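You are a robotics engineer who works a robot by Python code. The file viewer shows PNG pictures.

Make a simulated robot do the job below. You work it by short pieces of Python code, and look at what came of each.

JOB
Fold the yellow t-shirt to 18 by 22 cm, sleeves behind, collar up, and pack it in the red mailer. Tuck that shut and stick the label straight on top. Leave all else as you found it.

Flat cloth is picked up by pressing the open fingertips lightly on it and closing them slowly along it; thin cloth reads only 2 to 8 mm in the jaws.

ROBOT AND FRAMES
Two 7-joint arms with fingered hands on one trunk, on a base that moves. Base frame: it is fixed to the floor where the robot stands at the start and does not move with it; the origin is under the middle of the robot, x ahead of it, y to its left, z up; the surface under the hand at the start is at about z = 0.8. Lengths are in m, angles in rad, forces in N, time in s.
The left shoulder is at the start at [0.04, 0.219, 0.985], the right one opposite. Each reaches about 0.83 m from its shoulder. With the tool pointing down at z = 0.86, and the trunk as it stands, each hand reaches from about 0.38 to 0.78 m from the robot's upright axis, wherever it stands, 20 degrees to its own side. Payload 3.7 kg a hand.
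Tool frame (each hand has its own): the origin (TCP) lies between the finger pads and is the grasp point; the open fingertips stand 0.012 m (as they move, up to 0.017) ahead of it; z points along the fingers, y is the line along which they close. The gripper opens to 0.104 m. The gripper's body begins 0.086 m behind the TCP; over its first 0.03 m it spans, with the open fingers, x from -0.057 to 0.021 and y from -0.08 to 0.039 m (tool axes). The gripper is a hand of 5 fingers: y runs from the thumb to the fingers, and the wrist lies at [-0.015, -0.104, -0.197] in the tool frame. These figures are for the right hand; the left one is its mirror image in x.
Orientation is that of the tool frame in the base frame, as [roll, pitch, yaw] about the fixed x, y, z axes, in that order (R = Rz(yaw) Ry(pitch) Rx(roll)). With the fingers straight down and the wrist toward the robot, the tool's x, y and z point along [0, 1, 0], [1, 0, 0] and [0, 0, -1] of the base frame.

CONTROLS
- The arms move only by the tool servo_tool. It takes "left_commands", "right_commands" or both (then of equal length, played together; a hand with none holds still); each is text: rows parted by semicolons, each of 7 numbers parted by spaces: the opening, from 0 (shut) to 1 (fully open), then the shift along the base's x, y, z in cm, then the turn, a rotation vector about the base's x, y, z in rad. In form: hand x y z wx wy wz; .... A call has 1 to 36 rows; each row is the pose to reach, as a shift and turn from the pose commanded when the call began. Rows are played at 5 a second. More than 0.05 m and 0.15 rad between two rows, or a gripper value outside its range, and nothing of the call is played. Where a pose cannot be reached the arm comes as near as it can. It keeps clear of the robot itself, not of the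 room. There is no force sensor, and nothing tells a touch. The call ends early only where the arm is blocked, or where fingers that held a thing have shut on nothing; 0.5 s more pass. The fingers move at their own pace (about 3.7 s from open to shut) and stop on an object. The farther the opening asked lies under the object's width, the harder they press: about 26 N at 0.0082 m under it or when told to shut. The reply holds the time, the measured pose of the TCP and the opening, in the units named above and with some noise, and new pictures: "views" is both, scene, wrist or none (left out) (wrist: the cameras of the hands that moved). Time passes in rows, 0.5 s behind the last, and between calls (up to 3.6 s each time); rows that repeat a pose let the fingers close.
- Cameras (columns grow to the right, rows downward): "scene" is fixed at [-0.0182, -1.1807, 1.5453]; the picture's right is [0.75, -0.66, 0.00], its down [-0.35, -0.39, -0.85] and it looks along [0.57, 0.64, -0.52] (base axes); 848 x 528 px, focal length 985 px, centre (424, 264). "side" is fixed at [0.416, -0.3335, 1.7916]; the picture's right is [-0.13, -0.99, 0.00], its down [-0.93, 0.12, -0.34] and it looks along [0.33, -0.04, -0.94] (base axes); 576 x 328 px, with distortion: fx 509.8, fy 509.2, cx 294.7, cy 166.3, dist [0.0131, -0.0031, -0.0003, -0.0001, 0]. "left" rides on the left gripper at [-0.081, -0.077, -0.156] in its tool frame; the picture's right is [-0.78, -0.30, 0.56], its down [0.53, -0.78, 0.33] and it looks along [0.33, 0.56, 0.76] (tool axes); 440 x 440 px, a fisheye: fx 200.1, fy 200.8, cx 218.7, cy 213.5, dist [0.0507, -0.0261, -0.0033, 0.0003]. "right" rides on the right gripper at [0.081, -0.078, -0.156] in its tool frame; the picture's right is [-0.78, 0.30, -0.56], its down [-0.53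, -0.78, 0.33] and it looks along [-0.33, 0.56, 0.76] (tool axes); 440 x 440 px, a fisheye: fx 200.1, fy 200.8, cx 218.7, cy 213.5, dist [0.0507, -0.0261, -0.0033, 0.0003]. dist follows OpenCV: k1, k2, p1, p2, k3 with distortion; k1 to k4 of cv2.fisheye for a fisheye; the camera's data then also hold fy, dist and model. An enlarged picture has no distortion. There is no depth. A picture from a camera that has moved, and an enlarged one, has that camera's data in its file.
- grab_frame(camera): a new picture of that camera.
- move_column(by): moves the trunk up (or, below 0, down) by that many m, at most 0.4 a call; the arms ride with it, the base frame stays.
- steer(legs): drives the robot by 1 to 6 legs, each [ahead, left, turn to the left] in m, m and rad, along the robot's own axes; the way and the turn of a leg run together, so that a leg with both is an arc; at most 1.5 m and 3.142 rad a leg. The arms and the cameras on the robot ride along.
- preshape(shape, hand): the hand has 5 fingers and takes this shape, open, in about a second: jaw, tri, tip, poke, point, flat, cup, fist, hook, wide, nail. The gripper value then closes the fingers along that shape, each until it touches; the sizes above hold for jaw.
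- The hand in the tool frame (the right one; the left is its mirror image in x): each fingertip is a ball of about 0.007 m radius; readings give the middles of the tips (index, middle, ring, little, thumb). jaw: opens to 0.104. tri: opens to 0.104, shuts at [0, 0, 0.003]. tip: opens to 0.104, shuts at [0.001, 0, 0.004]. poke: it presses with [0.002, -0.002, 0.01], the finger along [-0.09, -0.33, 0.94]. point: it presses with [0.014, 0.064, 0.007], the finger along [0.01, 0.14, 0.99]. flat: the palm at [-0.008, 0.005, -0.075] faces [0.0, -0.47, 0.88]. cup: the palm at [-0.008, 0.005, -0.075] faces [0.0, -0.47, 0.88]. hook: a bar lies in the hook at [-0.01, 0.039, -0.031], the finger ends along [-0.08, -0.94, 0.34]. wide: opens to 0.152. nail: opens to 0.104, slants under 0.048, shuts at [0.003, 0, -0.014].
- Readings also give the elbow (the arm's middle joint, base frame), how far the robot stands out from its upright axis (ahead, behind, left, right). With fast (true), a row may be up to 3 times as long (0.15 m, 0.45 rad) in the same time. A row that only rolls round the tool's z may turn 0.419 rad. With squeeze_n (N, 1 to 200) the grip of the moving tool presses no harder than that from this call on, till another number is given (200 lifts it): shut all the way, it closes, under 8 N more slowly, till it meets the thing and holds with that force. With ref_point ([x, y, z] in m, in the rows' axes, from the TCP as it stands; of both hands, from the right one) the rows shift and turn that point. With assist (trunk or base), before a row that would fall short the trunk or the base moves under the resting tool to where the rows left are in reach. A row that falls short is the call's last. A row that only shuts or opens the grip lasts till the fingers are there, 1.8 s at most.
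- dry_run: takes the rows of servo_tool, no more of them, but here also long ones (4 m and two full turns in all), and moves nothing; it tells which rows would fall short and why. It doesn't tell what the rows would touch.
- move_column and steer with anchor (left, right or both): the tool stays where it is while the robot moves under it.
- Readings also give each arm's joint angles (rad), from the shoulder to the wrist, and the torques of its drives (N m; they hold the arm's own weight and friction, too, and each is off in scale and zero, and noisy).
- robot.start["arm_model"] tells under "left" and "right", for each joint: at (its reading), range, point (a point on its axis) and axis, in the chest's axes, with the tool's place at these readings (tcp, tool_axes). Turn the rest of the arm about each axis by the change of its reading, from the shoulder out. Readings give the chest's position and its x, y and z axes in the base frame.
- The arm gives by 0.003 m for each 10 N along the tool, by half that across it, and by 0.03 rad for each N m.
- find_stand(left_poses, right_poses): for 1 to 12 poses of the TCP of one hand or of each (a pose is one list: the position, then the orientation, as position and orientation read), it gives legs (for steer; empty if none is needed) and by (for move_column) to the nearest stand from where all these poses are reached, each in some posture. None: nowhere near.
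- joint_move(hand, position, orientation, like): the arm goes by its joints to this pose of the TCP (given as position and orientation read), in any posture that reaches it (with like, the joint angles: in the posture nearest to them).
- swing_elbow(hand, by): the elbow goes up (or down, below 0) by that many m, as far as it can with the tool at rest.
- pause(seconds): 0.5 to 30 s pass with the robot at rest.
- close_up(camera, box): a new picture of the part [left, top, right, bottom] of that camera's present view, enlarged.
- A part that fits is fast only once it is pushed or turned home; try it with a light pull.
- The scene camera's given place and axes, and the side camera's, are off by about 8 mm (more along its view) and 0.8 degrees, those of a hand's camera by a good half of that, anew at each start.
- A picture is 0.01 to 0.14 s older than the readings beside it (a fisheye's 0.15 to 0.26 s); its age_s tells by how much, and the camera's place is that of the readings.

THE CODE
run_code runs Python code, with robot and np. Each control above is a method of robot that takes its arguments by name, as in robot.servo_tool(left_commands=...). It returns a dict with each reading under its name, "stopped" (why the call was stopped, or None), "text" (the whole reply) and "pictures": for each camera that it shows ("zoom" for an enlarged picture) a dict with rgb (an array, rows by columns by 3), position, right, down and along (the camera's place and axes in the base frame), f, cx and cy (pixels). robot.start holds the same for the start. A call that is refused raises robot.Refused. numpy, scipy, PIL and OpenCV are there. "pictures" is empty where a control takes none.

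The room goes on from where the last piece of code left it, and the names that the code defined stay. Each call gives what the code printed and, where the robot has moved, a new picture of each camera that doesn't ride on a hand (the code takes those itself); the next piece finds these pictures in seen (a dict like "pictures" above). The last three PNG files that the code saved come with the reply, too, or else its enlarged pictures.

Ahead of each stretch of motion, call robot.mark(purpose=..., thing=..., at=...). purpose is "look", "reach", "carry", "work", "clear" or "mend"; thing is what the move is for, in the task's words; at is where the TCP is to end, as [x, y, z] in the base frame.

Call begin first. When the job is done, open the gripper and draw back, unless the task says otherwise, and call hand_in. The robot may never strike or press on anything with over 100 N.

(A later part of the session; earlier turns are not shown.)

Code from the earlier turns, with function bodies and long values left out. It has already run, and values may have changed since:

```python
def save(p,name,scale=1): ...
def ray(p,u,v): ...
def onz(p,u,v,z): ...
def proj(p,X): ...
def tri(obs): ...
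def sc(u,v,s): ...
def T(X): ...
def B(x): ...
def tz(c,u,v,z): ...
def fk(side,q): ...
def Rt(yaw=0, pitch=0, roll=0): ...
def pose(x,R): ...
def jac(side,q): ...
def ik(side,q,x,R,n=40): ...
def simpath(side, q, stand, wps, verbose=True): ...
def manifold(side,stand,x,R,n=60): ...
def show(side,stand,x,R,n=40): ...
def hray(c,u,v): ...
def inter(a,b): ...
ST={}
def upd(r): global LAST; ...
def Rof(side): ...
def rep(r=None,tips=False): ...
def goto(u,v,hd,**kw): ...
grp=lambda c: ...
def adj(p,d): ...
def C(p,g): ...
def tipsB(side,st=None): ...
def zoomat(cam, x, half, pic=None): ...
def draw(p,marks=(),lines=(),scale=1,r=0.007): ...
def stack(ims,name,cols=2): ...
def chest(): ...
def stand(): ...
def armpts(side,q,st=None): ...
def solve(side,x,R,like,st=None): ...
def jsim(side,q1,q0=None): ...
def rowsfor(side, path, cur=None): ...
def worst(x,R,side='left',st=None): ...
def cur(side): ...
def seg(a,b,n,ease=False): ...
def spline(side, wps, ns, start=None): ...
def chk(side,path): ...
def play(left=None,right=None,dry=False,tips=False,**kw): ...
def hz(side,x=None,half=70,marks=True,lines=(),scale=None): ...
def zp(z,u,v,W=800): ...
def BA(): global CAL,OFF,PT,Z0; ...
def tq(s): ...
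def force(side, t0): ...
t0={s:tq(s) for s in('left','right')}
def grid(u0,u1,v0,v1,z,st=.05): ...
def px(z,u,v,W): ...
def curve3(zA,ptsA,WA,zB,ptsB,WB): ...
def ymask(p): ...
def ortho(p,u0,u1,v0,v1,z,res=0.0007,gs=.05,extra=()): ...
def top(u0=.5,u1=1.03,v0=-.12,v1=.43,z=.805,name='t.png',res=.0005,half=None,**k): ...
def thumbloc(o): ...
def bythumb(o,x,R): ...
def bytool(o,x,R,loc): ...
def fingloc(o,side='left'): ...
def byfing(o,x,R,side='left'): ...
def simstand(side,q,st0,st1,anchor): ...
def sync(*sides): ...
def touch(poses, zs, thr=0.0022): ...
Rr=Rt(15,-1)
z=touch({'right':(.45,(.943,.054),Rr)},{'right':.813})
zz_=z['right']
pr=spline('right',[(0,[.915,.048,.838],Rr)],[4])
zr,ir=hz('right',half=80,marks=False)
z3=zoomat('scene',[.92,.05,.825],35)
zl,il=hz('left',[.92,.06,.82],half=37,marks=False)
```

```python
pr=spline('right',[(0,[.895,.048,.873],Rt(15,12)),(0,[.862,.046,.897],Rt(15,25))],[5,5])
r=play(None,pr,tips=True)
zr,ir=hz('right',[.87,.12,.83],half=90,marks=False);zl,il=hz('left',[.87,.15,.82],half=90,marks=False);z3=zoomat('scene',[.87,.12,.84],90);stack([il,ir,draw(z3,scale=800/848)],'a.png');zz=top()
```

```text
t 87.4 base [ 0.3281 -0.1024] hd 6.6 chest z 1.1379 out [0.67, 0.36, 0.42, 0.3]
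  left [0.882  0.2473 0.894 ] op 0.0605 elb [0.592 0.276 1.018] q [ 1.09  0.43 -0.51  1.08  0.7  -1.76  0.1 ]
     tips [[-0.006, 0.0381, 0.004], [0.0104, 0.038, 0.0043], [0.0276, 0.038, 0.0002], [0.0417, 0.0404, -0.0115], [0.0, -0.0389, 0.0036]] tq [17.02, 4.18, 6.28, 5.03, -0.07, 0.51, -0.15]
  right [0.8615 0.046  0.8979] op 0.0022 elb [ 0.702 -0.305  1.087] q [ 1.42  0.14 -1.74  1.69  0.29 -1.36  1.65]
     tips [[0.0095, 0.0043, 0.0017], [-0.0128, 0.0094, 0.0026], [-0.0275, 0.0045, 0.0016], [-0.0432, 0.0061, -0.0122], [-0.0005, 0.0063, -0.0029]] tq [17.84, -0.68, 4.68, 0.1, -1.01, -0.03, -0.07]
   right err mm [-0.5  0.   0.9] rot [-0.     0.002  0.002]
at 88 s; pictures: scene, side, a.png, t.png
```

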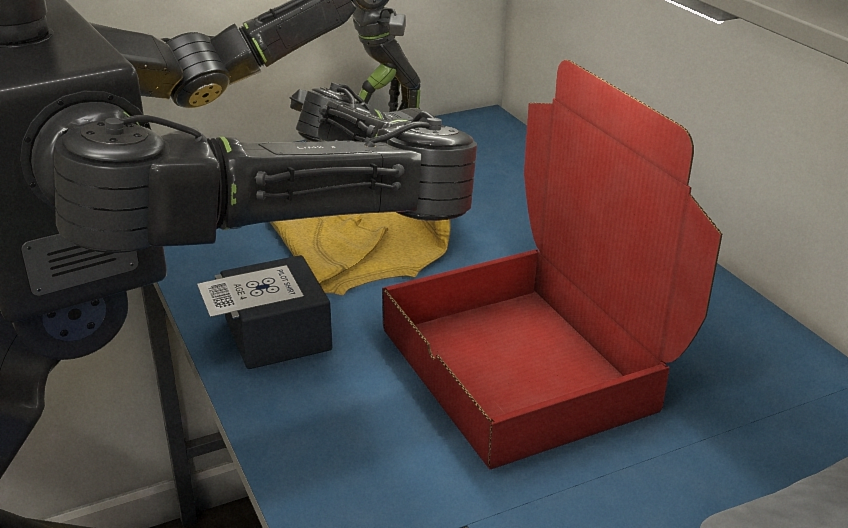

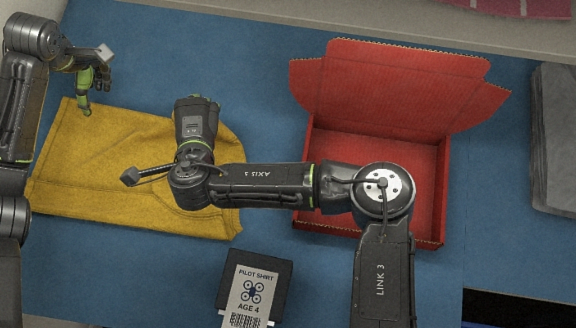

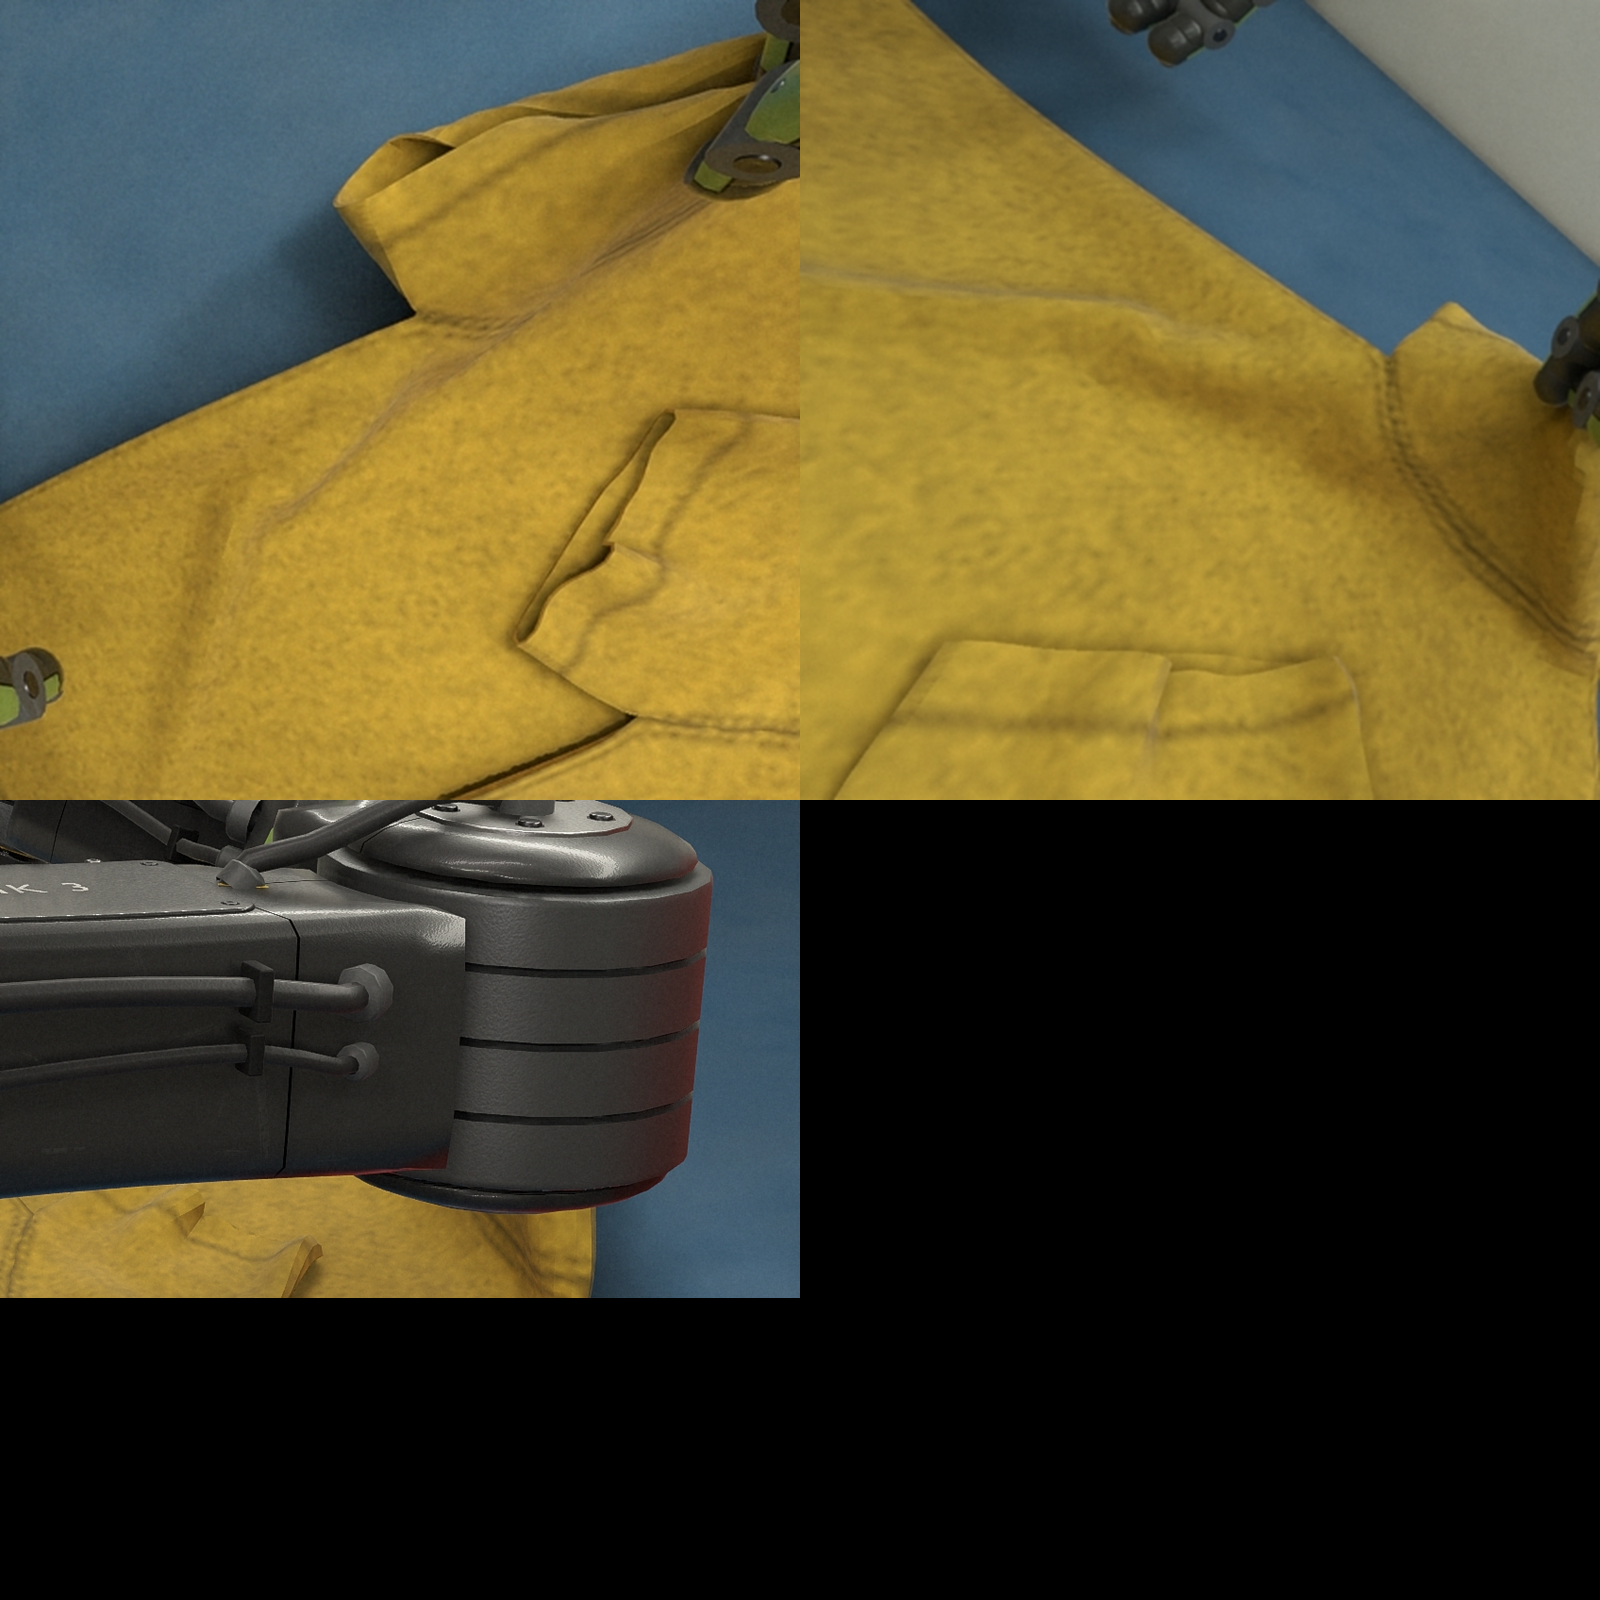

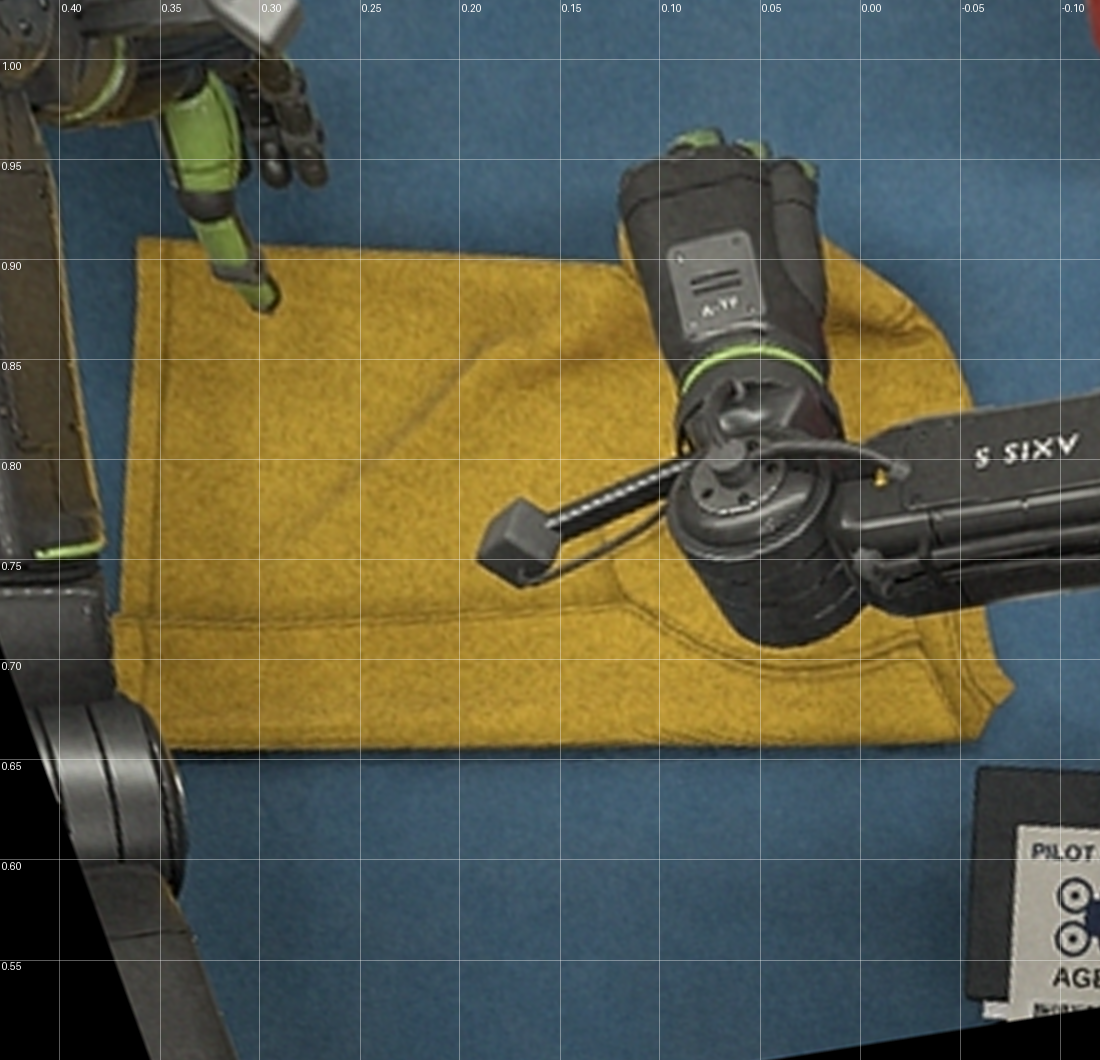

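```python
X,e=tri([(zl,*px(zl,415,315,800)),(zr,*px(zr,585,358,800))]);print('armpit',T(X),e)
X,e=tri([(zl,*px(zl,335,205,800)),(zr,*px(zr,648,303,800))]);print('cuff corner',T(X),e)
curve3(zr,[(120,10),(250,115),(400,225),(500,300)],800,zl,[(0,505),(130,440),(280,372),(415,315)],800)
a=robot.grab_frame(camera='scene')['pictures']['scene']
z3=zoomat('scene',[.86,.0,.82],60);draw(z3).save('a.png')
```

```text
armpit [0.8779 0.1023 0.8488] [0.0013, 0.0013]
cuff corner [0.9201 0.1015 0.8565] [0.0, 0.0]
[0.8817 0.3088 0.829 ] 57.48
[0.9036 0.2736 0.809 ] 3.67
[0.8957 0.1956 0.823 ] 0.77
[0.8866 0.1437 0.835 ] 0.59
at 88 s; pictures: a.png
```

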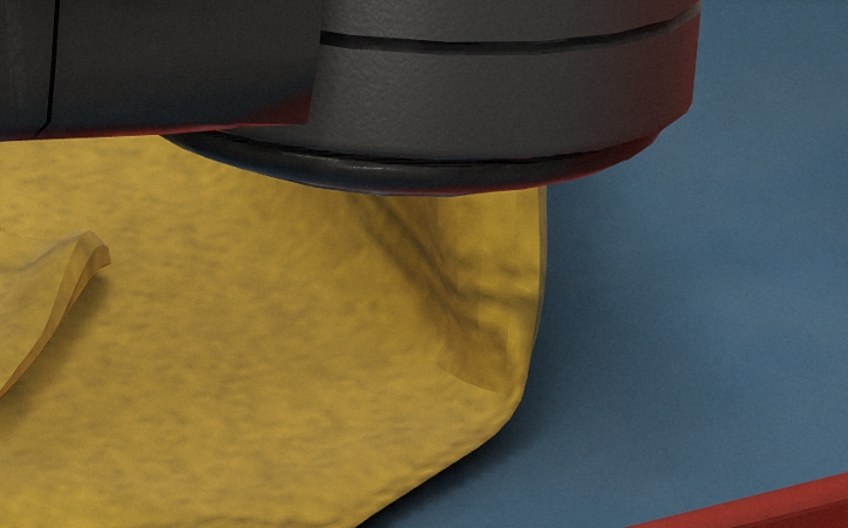

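```python
Rp=Rt(0,-35,-6)
pr=spline('right',[(0,[.862,.056,.93],Rt(15,28))],[6])
pl=spline('left',[byfing(.65,[.922,.19,.835],Rp)],[6])
play(pl,pr,dry=True)
simpath('left',ST['left_joint angles'],stand(),[(pl[-1][1],pl[-1][2])])
print(T(Rp@np.array(ST['left_fingertips']).T).T-T(Rp@fingloc(.6)))
```

```text
6 rows {'left': (np.float64(0.011), 0.034), 'right': (np.float64(0.006), 0.009)} ['every row is in reach', 'left fingertips at the last pose, as now bent (base frame): [[0.934, -0.085, 0.837], [0.938, -0.068, 0.836], [0.944, -0.052, 0.838], [0.956, -0.04, 0.845], [0.875, -0.062, 0.882]]'] worst elbow v 0.317
left [0.89 0.19 0.86] err 0.000 0.00 elb [0.63 0.22 1.04] maxv 0.26 wr [0.92 0.22 1.08] [ 1.2  0.2 -0.6  0.7  0.7 -1.7  0.1]
[[ 0.0005 -0.0099  0.0009]
 [-0.0007  0.0063 -0.0007]
 [ 0.0006  0.0239  0.0012]
 [ 0.0084  0.0391  0.0081]
 [-0.0627 -0.0039  0.0449]]
at 88 s; pictures: scene, side
```

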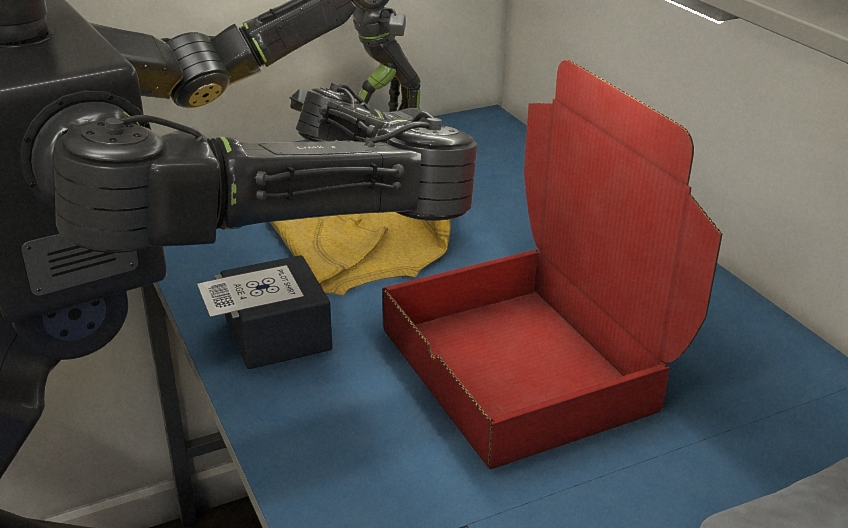

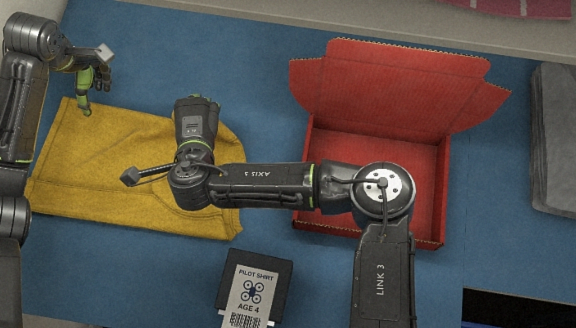

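```python
robot.mark(purpose='reach',thing='yellow t-shirt, far side edge',at=list(map(float,B([.875,.335,.835]))))
r=play(pl,pr,tips=True)
zr,ir=hz('right',[.87,.17,.83],half=75,marks=False);zl,il=hz('left',[.87,.17,.82],half=110,marks=False);stack([il,ir],'a.png');zz=top()
```

```text
t 90.3 base [ 0.3281 -0.1024] hd 6.6 chest z 1.1379 out [0.68, 0.36, 0.36, 0.29]
  left [0.8911 0.1866 0.8618] op 0.0647 elb [0.624 0.223 1.035] q [ 1.18  0.25 -0.54  0.74  0.69 -1.75  0.12]
     tips [[-0.0056, 0.0401, 0.0038], [0.0109, 0.0397, 0.0023], [0.0276, 0.0413, -0.0001], [0.0419, 0.0424, -0.0133], [0.0004, -0.0412, 0.0032]] tq [17.94, 3.65, 4.76, 5.15, 0.13, 0.2, -0.23]
  right [0.8615 0.0565 0.9303] op 0.0022 elb [ 0.704 -0.297  1.097] q [ 1.45  0.12 -1.7   1.7   0.28 -1.4   1.64]
     tips [[0.0095, 0.0043, 0.0017], [-0.0128, 0.0094, 0.0026], [-0.0275, 0.0045, 0.0016], [-0.0432, 0.0061, -0.0122], [-0.0005, 0.0063, -0.0029]] tq [18.51, -0.96, 4.81, 0.02, -1.11, -0.12, -0.01]
   left err mm [ 0.   0.2 -0.2] rot [-0.    -0.004 -0.001]
   right err mm [-0.5  0.5  0.3] rot [-0.     0.     0.002]
at 90 s; pictures: scene, side, a.png, t.png
```

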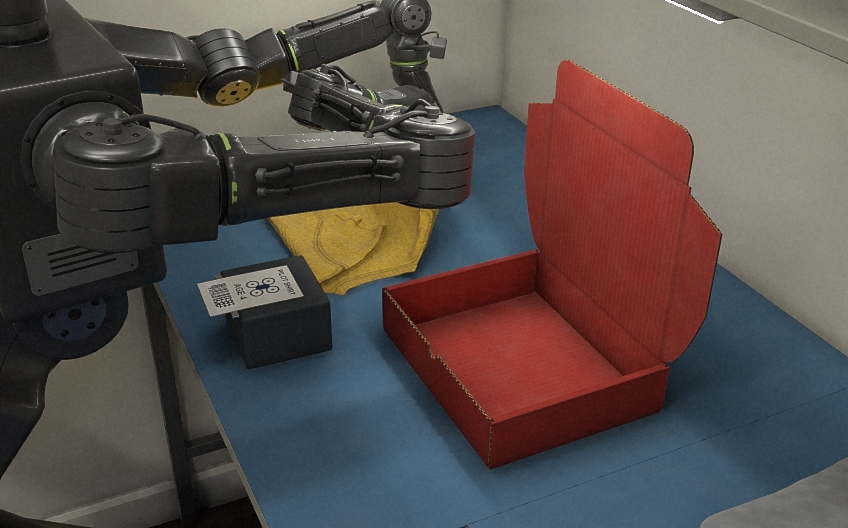

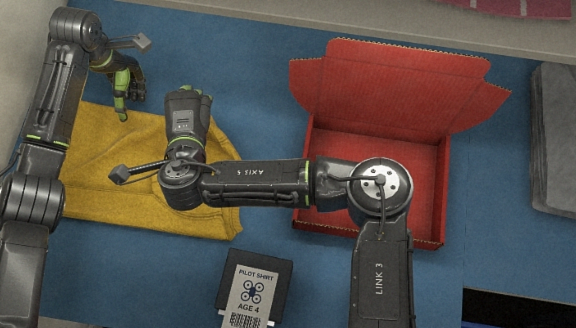

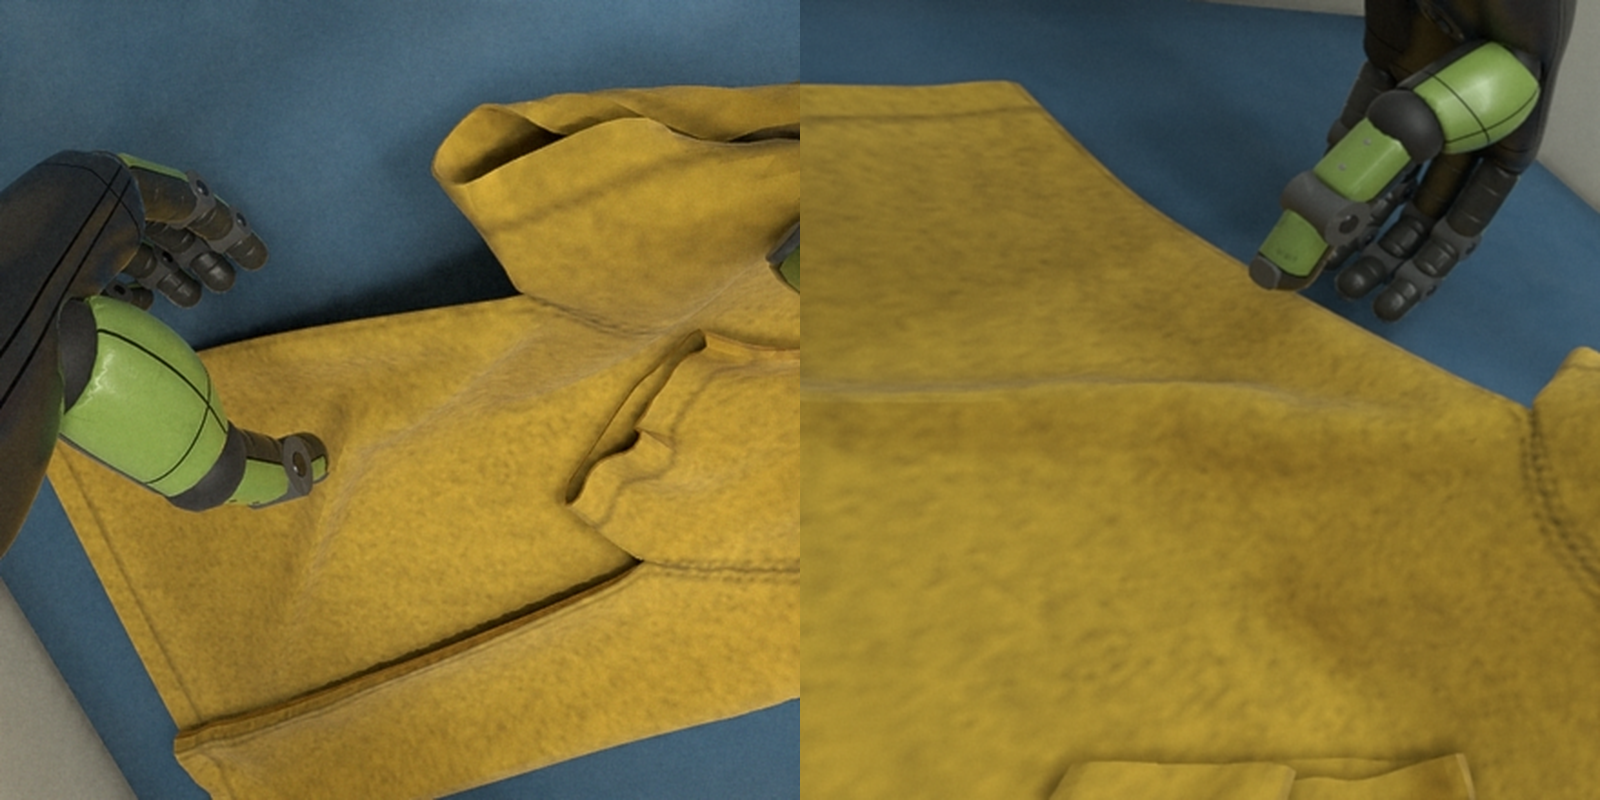

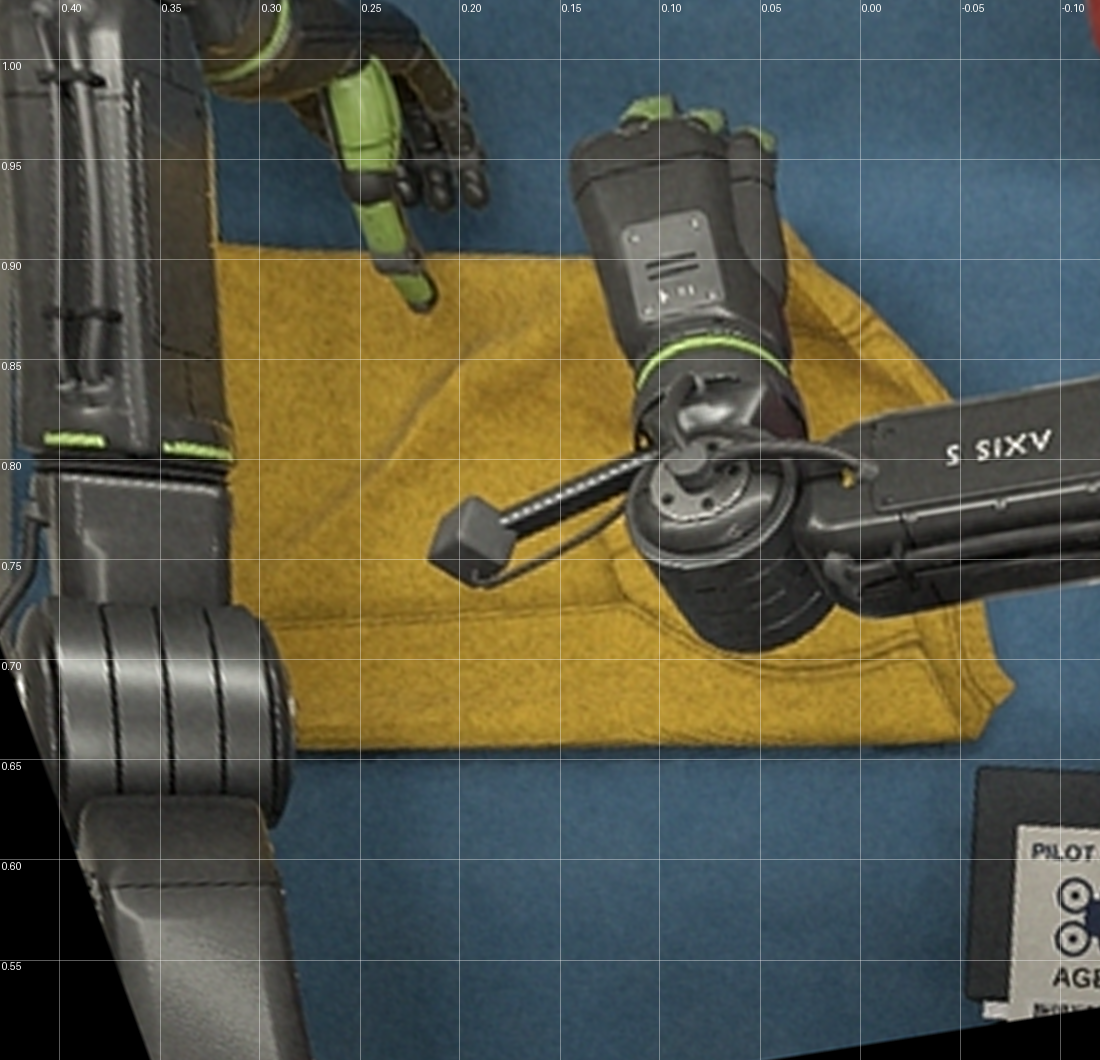

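```python
X,e=tri([(zl,*px(zl,522,293,800)),(zr,*px(zr,733,410,800))]);print('armpit',T(X),e)
curve3(zr,[(300,160),(350,200),(400,235),(450,268),(510,302),(600,345),(680,385)],800,zl,[(130,370),(198,350),(280,333),(350,319),(440,305),(522,293)],800)
print(T(onz(zr,*px(zr,218,85,800),.805)))
```

```text
armpit [0.8703 0.1042 0.8763] [0.0003, 0.0003]
[0.9017 0.3064 0.807 ] 28.42
[0.9044 0.2844 0.804 ] 5.99
[0.9017 0.2578 0.809 ] 0.43
[0.897  0.2305 0.817 ] 0.36
[0.8912 0.1999 0.829 ] 0.73
[0.8829 0.1586 0.849 ] 0.16
[0.8747 0.1244 0.866 ] 0.53
[0.9075 0.3534 0.805 ]
at 90 s; pictures: none, as the robot has not moved
```

```python
Rp=Rt(0,-38,-8)
Rr2=Rt(15,35,30)
print('right wrist',T(B([.862,.056,.93])+Rr2@[-.015,-.104,-.197]),'cam',T(B([.862,.056,.93])+Rr2@[.081,-.078,-.156]))
pr=spline('right',[(0,[.862,.056,.932],Rr2)],[5])
pl=spline('left',[byfing(.8,[.917,.16,.822],Rp),byfing(.9,[.906,.139,.8155],Rp),byfing(.88,[.872,.146,.815],Rp)],[4,3,4])
Rq=Rt(-12,-38,-8)
sw=spline('left',[byfing(.7,[.86,.22,.815],Rq),byfing(.6,[.862,.312,.815],Rq)],[6,7],start=pl[-1])
play(pl+sw,pr,dry=True)
simpath('left',ST['left_joint angles'],stand(),[(w[1],w[2]) for w in [pl[6],pl[-1],sw[5],sw[-1]]])
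for w in (pl[6],pl[-1],sw[-1]): print('cam',T(B(w[1])+w[2]@[-.081,-.077,-.156]),'thumb',T(B(w[1])+w[2]@thumbloc(w[0])))
```

```text
right wrist [ 0.7182 -0.098   1.004 ] cam [0.705  0.0058 1.0291]
24 rows {'left': (np.float64(0.014), 0.035), 'right': (np.float64(0.0), 0.107)} ['every row is in reach', 'left fingertips at the last pose, as now bent (base frame): [[0.912, 0.048, 0.815], [0.92, 0.064, 0.814], [0.928, 0.077, 0.814], [0.944, 0.088, 0.821], [0.859, 0.084, 0.865]]'] worst elbow v 0.323
left [0.87 0.14 0.85] err 0.000 0.00 elb [0.62 0.21 1.01] maxv 0.22 wr [0.9  0.18 1.07] [ 1.1  0.2 -0.5  0.9  0.7 -1.8  0.3]
left [0.83 0.14 0.85] err 0.000 0.00 elb [0.59 0.23 0.98] maxv 0.23 wr [0.87 0.18 1.07] [ 1.   0.3 -0.5  1.1  0.7 -1.9  0.3]
left [0.83 0.22 0.85] err 0.000 0.00 elb [0.59 0.27 1.  ] maxv 0.27 wr [0.87 0.26 1.06] [ 1.   0.4 -0.5  1.   0.8 -1.9 -0. ]
left [0.83 0.31 0.84] err 0.000 0.00 elb [0.59 0.28 1.03] maxv 0.28 wr [0.88 0.35 1.06] [ 1.1  0.5 -0.5  0.7  0.8 -1.8 -0.3]
cam [0.9078 0.0771 1.0302] thumb [0.8214 0.1352 0.8836]
cam [0.8746 0.0841 1.0291] thumb [0.789  0.1422 0.8818]
cam [0.8629 0.2485 1.0201] thumb [0.8025 0.3207 0.8639]
at 90 s; pictures: scene, side
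```

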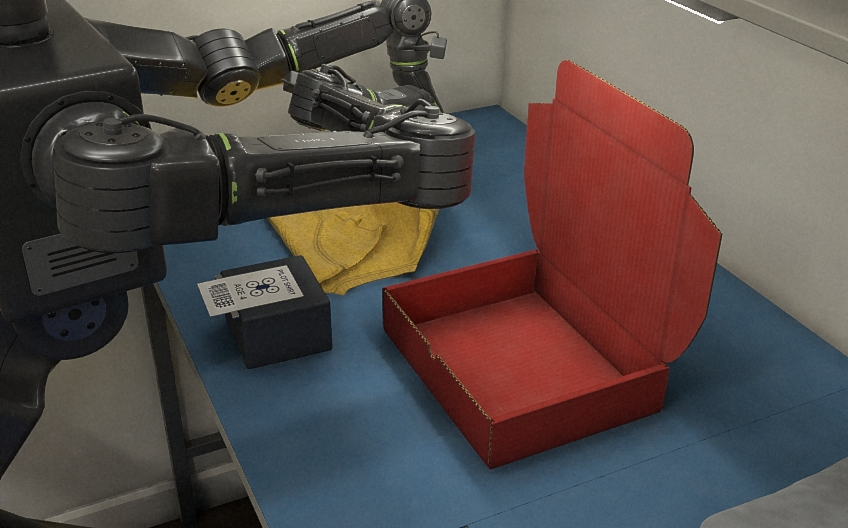

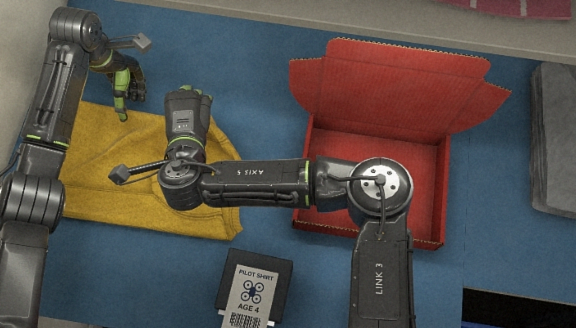

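```python
r=play(pl,pr,tips=True)
zr,ir=hz('right',[.87,.17,.83],half=75,marks=False);zl,il=hz('left',[.87,.17,.82],half=100,marks=True);z3=zoomat('scene',[.87,.15,.84],90);stack([il,ir,draw(z3,scale=800/848)],'a.png')
```

```text
t 93.7 base [ 0.3281 -0.1024] hd 6.6 chest z 1.1377 out [0.62, 0.36, 0.38, 0.38]
  left [0.8325 0.1424 0.851 ] op 0.0896 elb [0.592 0.238 0.981] q [ 0.97  0.31 -0.53  1.16  0.76 -1.91  0.37]
     tips [[-0.0061, 0.0526, 0.0043], [0.0111, 0.0527, 0.0039], [0.0283, 0.0527, 0.0002], [0.0432, 0.0529, -0.0166], [0.0, -0.0531, 0.0031]] tq [16.72, 3.06, 6.05, 5.27, 0.15, 0.25, -0.21]
  right [0.8608 0.0564 0.933 ] op 0.0022 elb [ 0.683 -0.388  1.046] q [ 1.26  0.4  -1.63  1.8  -0.12 -0.85  1.95]
     tips [[0.0095, 0.0043, 0.0017], [-0.0128, 0.0094, 0.0026], [-0.0275, 0.0045, 0.0016], [-0.0432, 0.0061, -0.0122], [-0.0014, 0.0079, -0.0033]] tq [18.56, -1.28, 5.14, 0.94, -0.9, 0.11, -0.04]
   left err mm [-0.7 -0.2 -0. ] rot [ 0.003 -0.001  0.004]
   right err mm [-1.2  0.4  1. ] rot [-0.002 -0.002 -0.005]
at 94 s; pictures: scene, side, a.png
```

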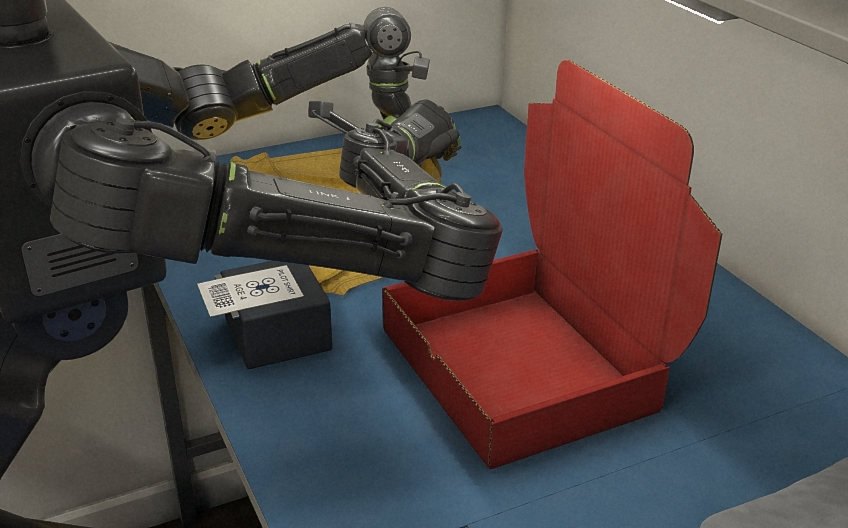

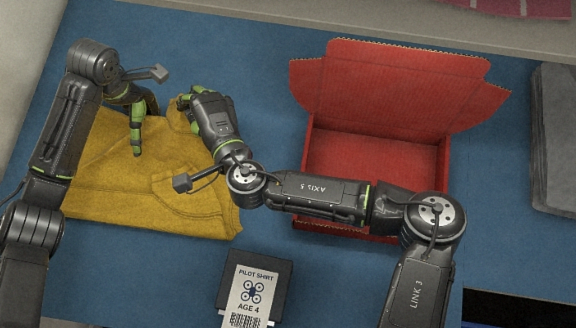

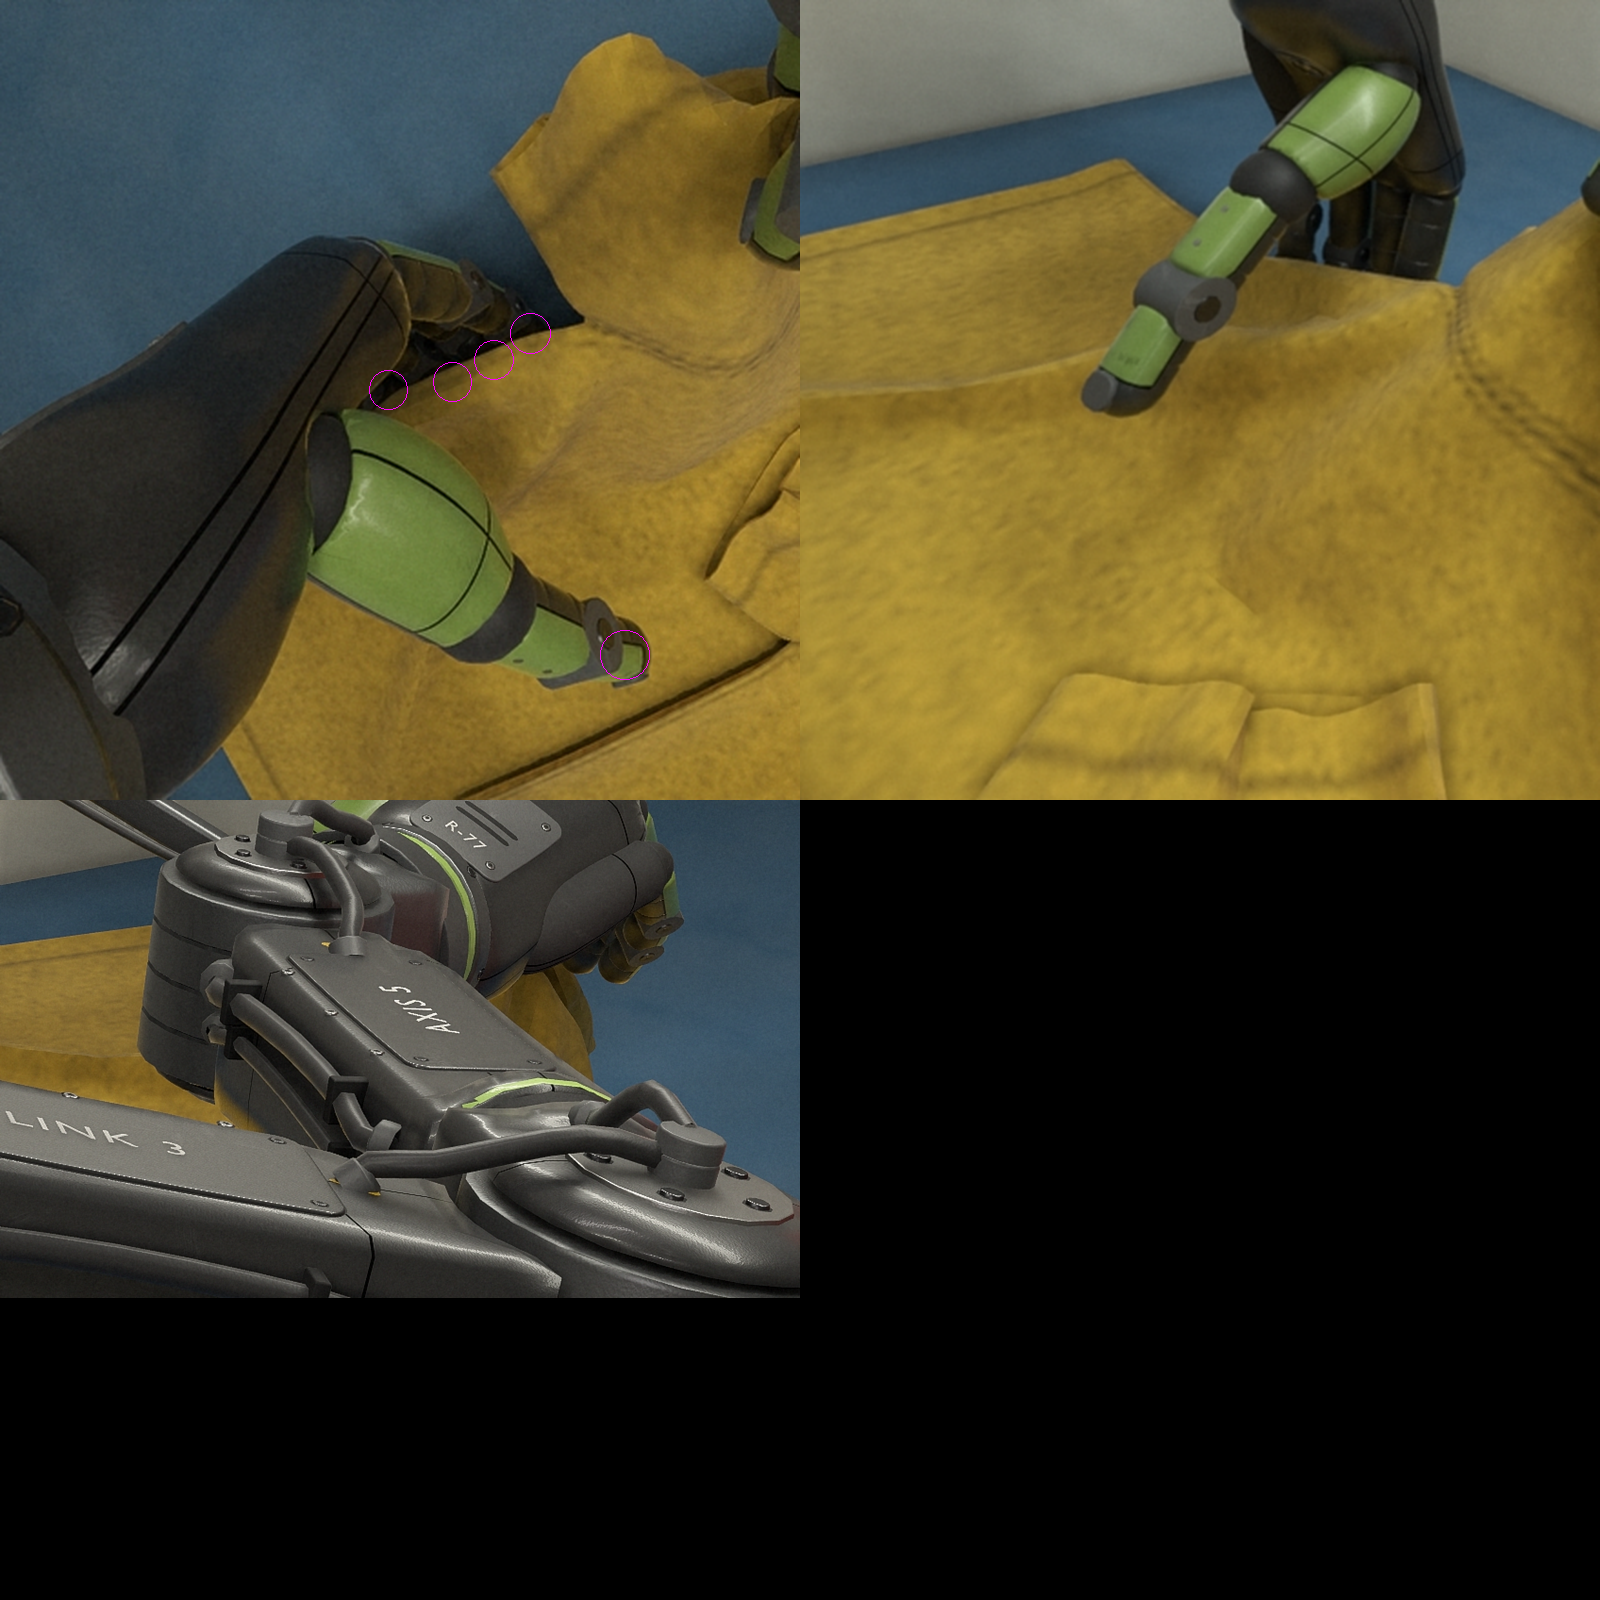

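```python
Rq=Rt(-5,-39,-7)
sw=spline('left',[byfing(.75,[.853,.158,.815],Rp),byfing(.62,[.852,.235,.815],Rq)],[3,7])
r=play(sw,None,tips=False)
zr,ir=hz('right',[.87,.25,.83],half=60,marks=False);zl,il=hz('left',[.87,.25,.82],half=100,marks=True);stack([il,ir],'a.png')
```

```text
t 96.5 base [ 0.3281 -0.1024] hd 6.6 chest z 1.1377 out [0.62, 0.36, 0.43, 0.38]
  left [0.8236 0.2345 0.8429] op 0.0655 elb [0.578 0.283 1.   ] q [ 1.01  0.47 -0.58  1.04  0.86 -1.86  0.11]
  right [0.8619 0.0573 0.9325] op 0.0022 elb [ 0.683 -0.387  1.045] q [ 1.26  0.4  -1.63  1.8  -0.12 -0.85  1.95]
   left err mm [-0.5  0.5 -0.3] rot [ 0.001 -0.004 -0.001]
at 97 s; pictures: scene, side, a.png
```

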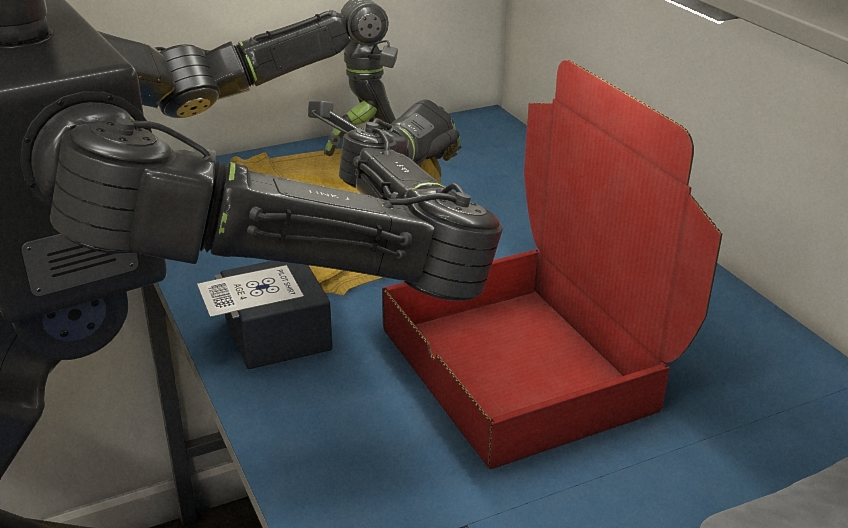

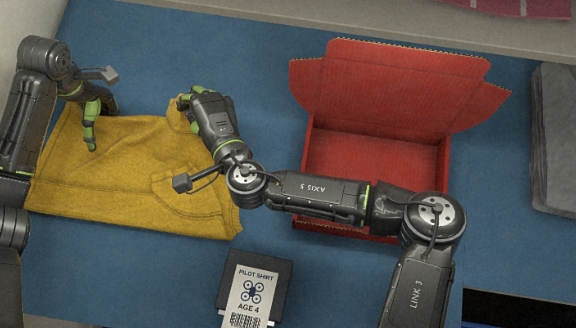

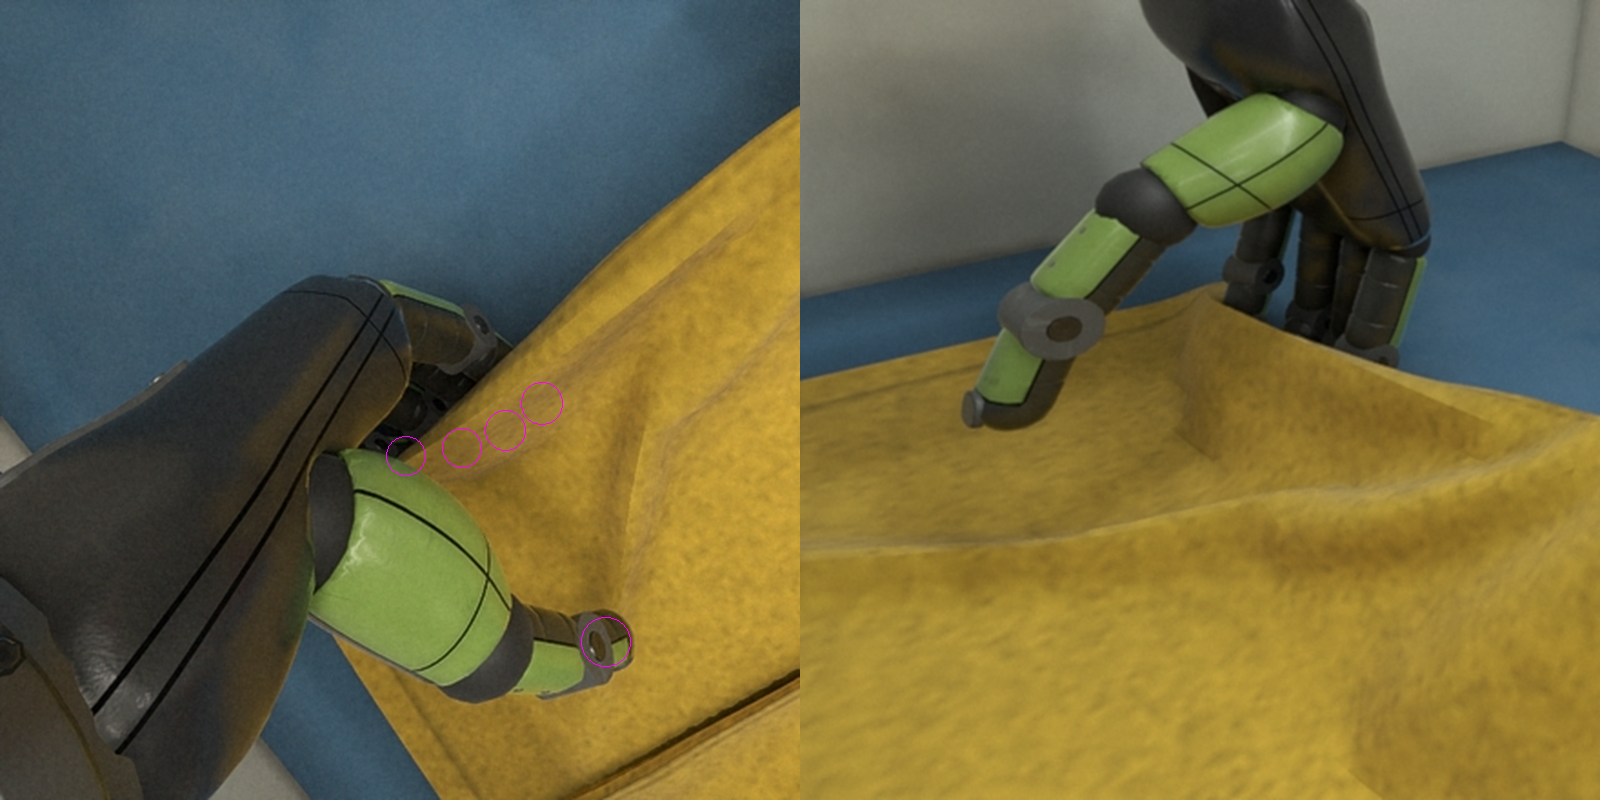

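```python
zr,ir=hz('right',[.87,.25,.835],half=37,marks=False);zl,il=hz('left',[.875,.23,.835],half=40,marks=False);za=zoomat('side',[.875,.24,.83],48)
stack([il,ir,draw(za,scale=800/576)],'a.png')
```

```text
at 97 s; pictures: a.png
```

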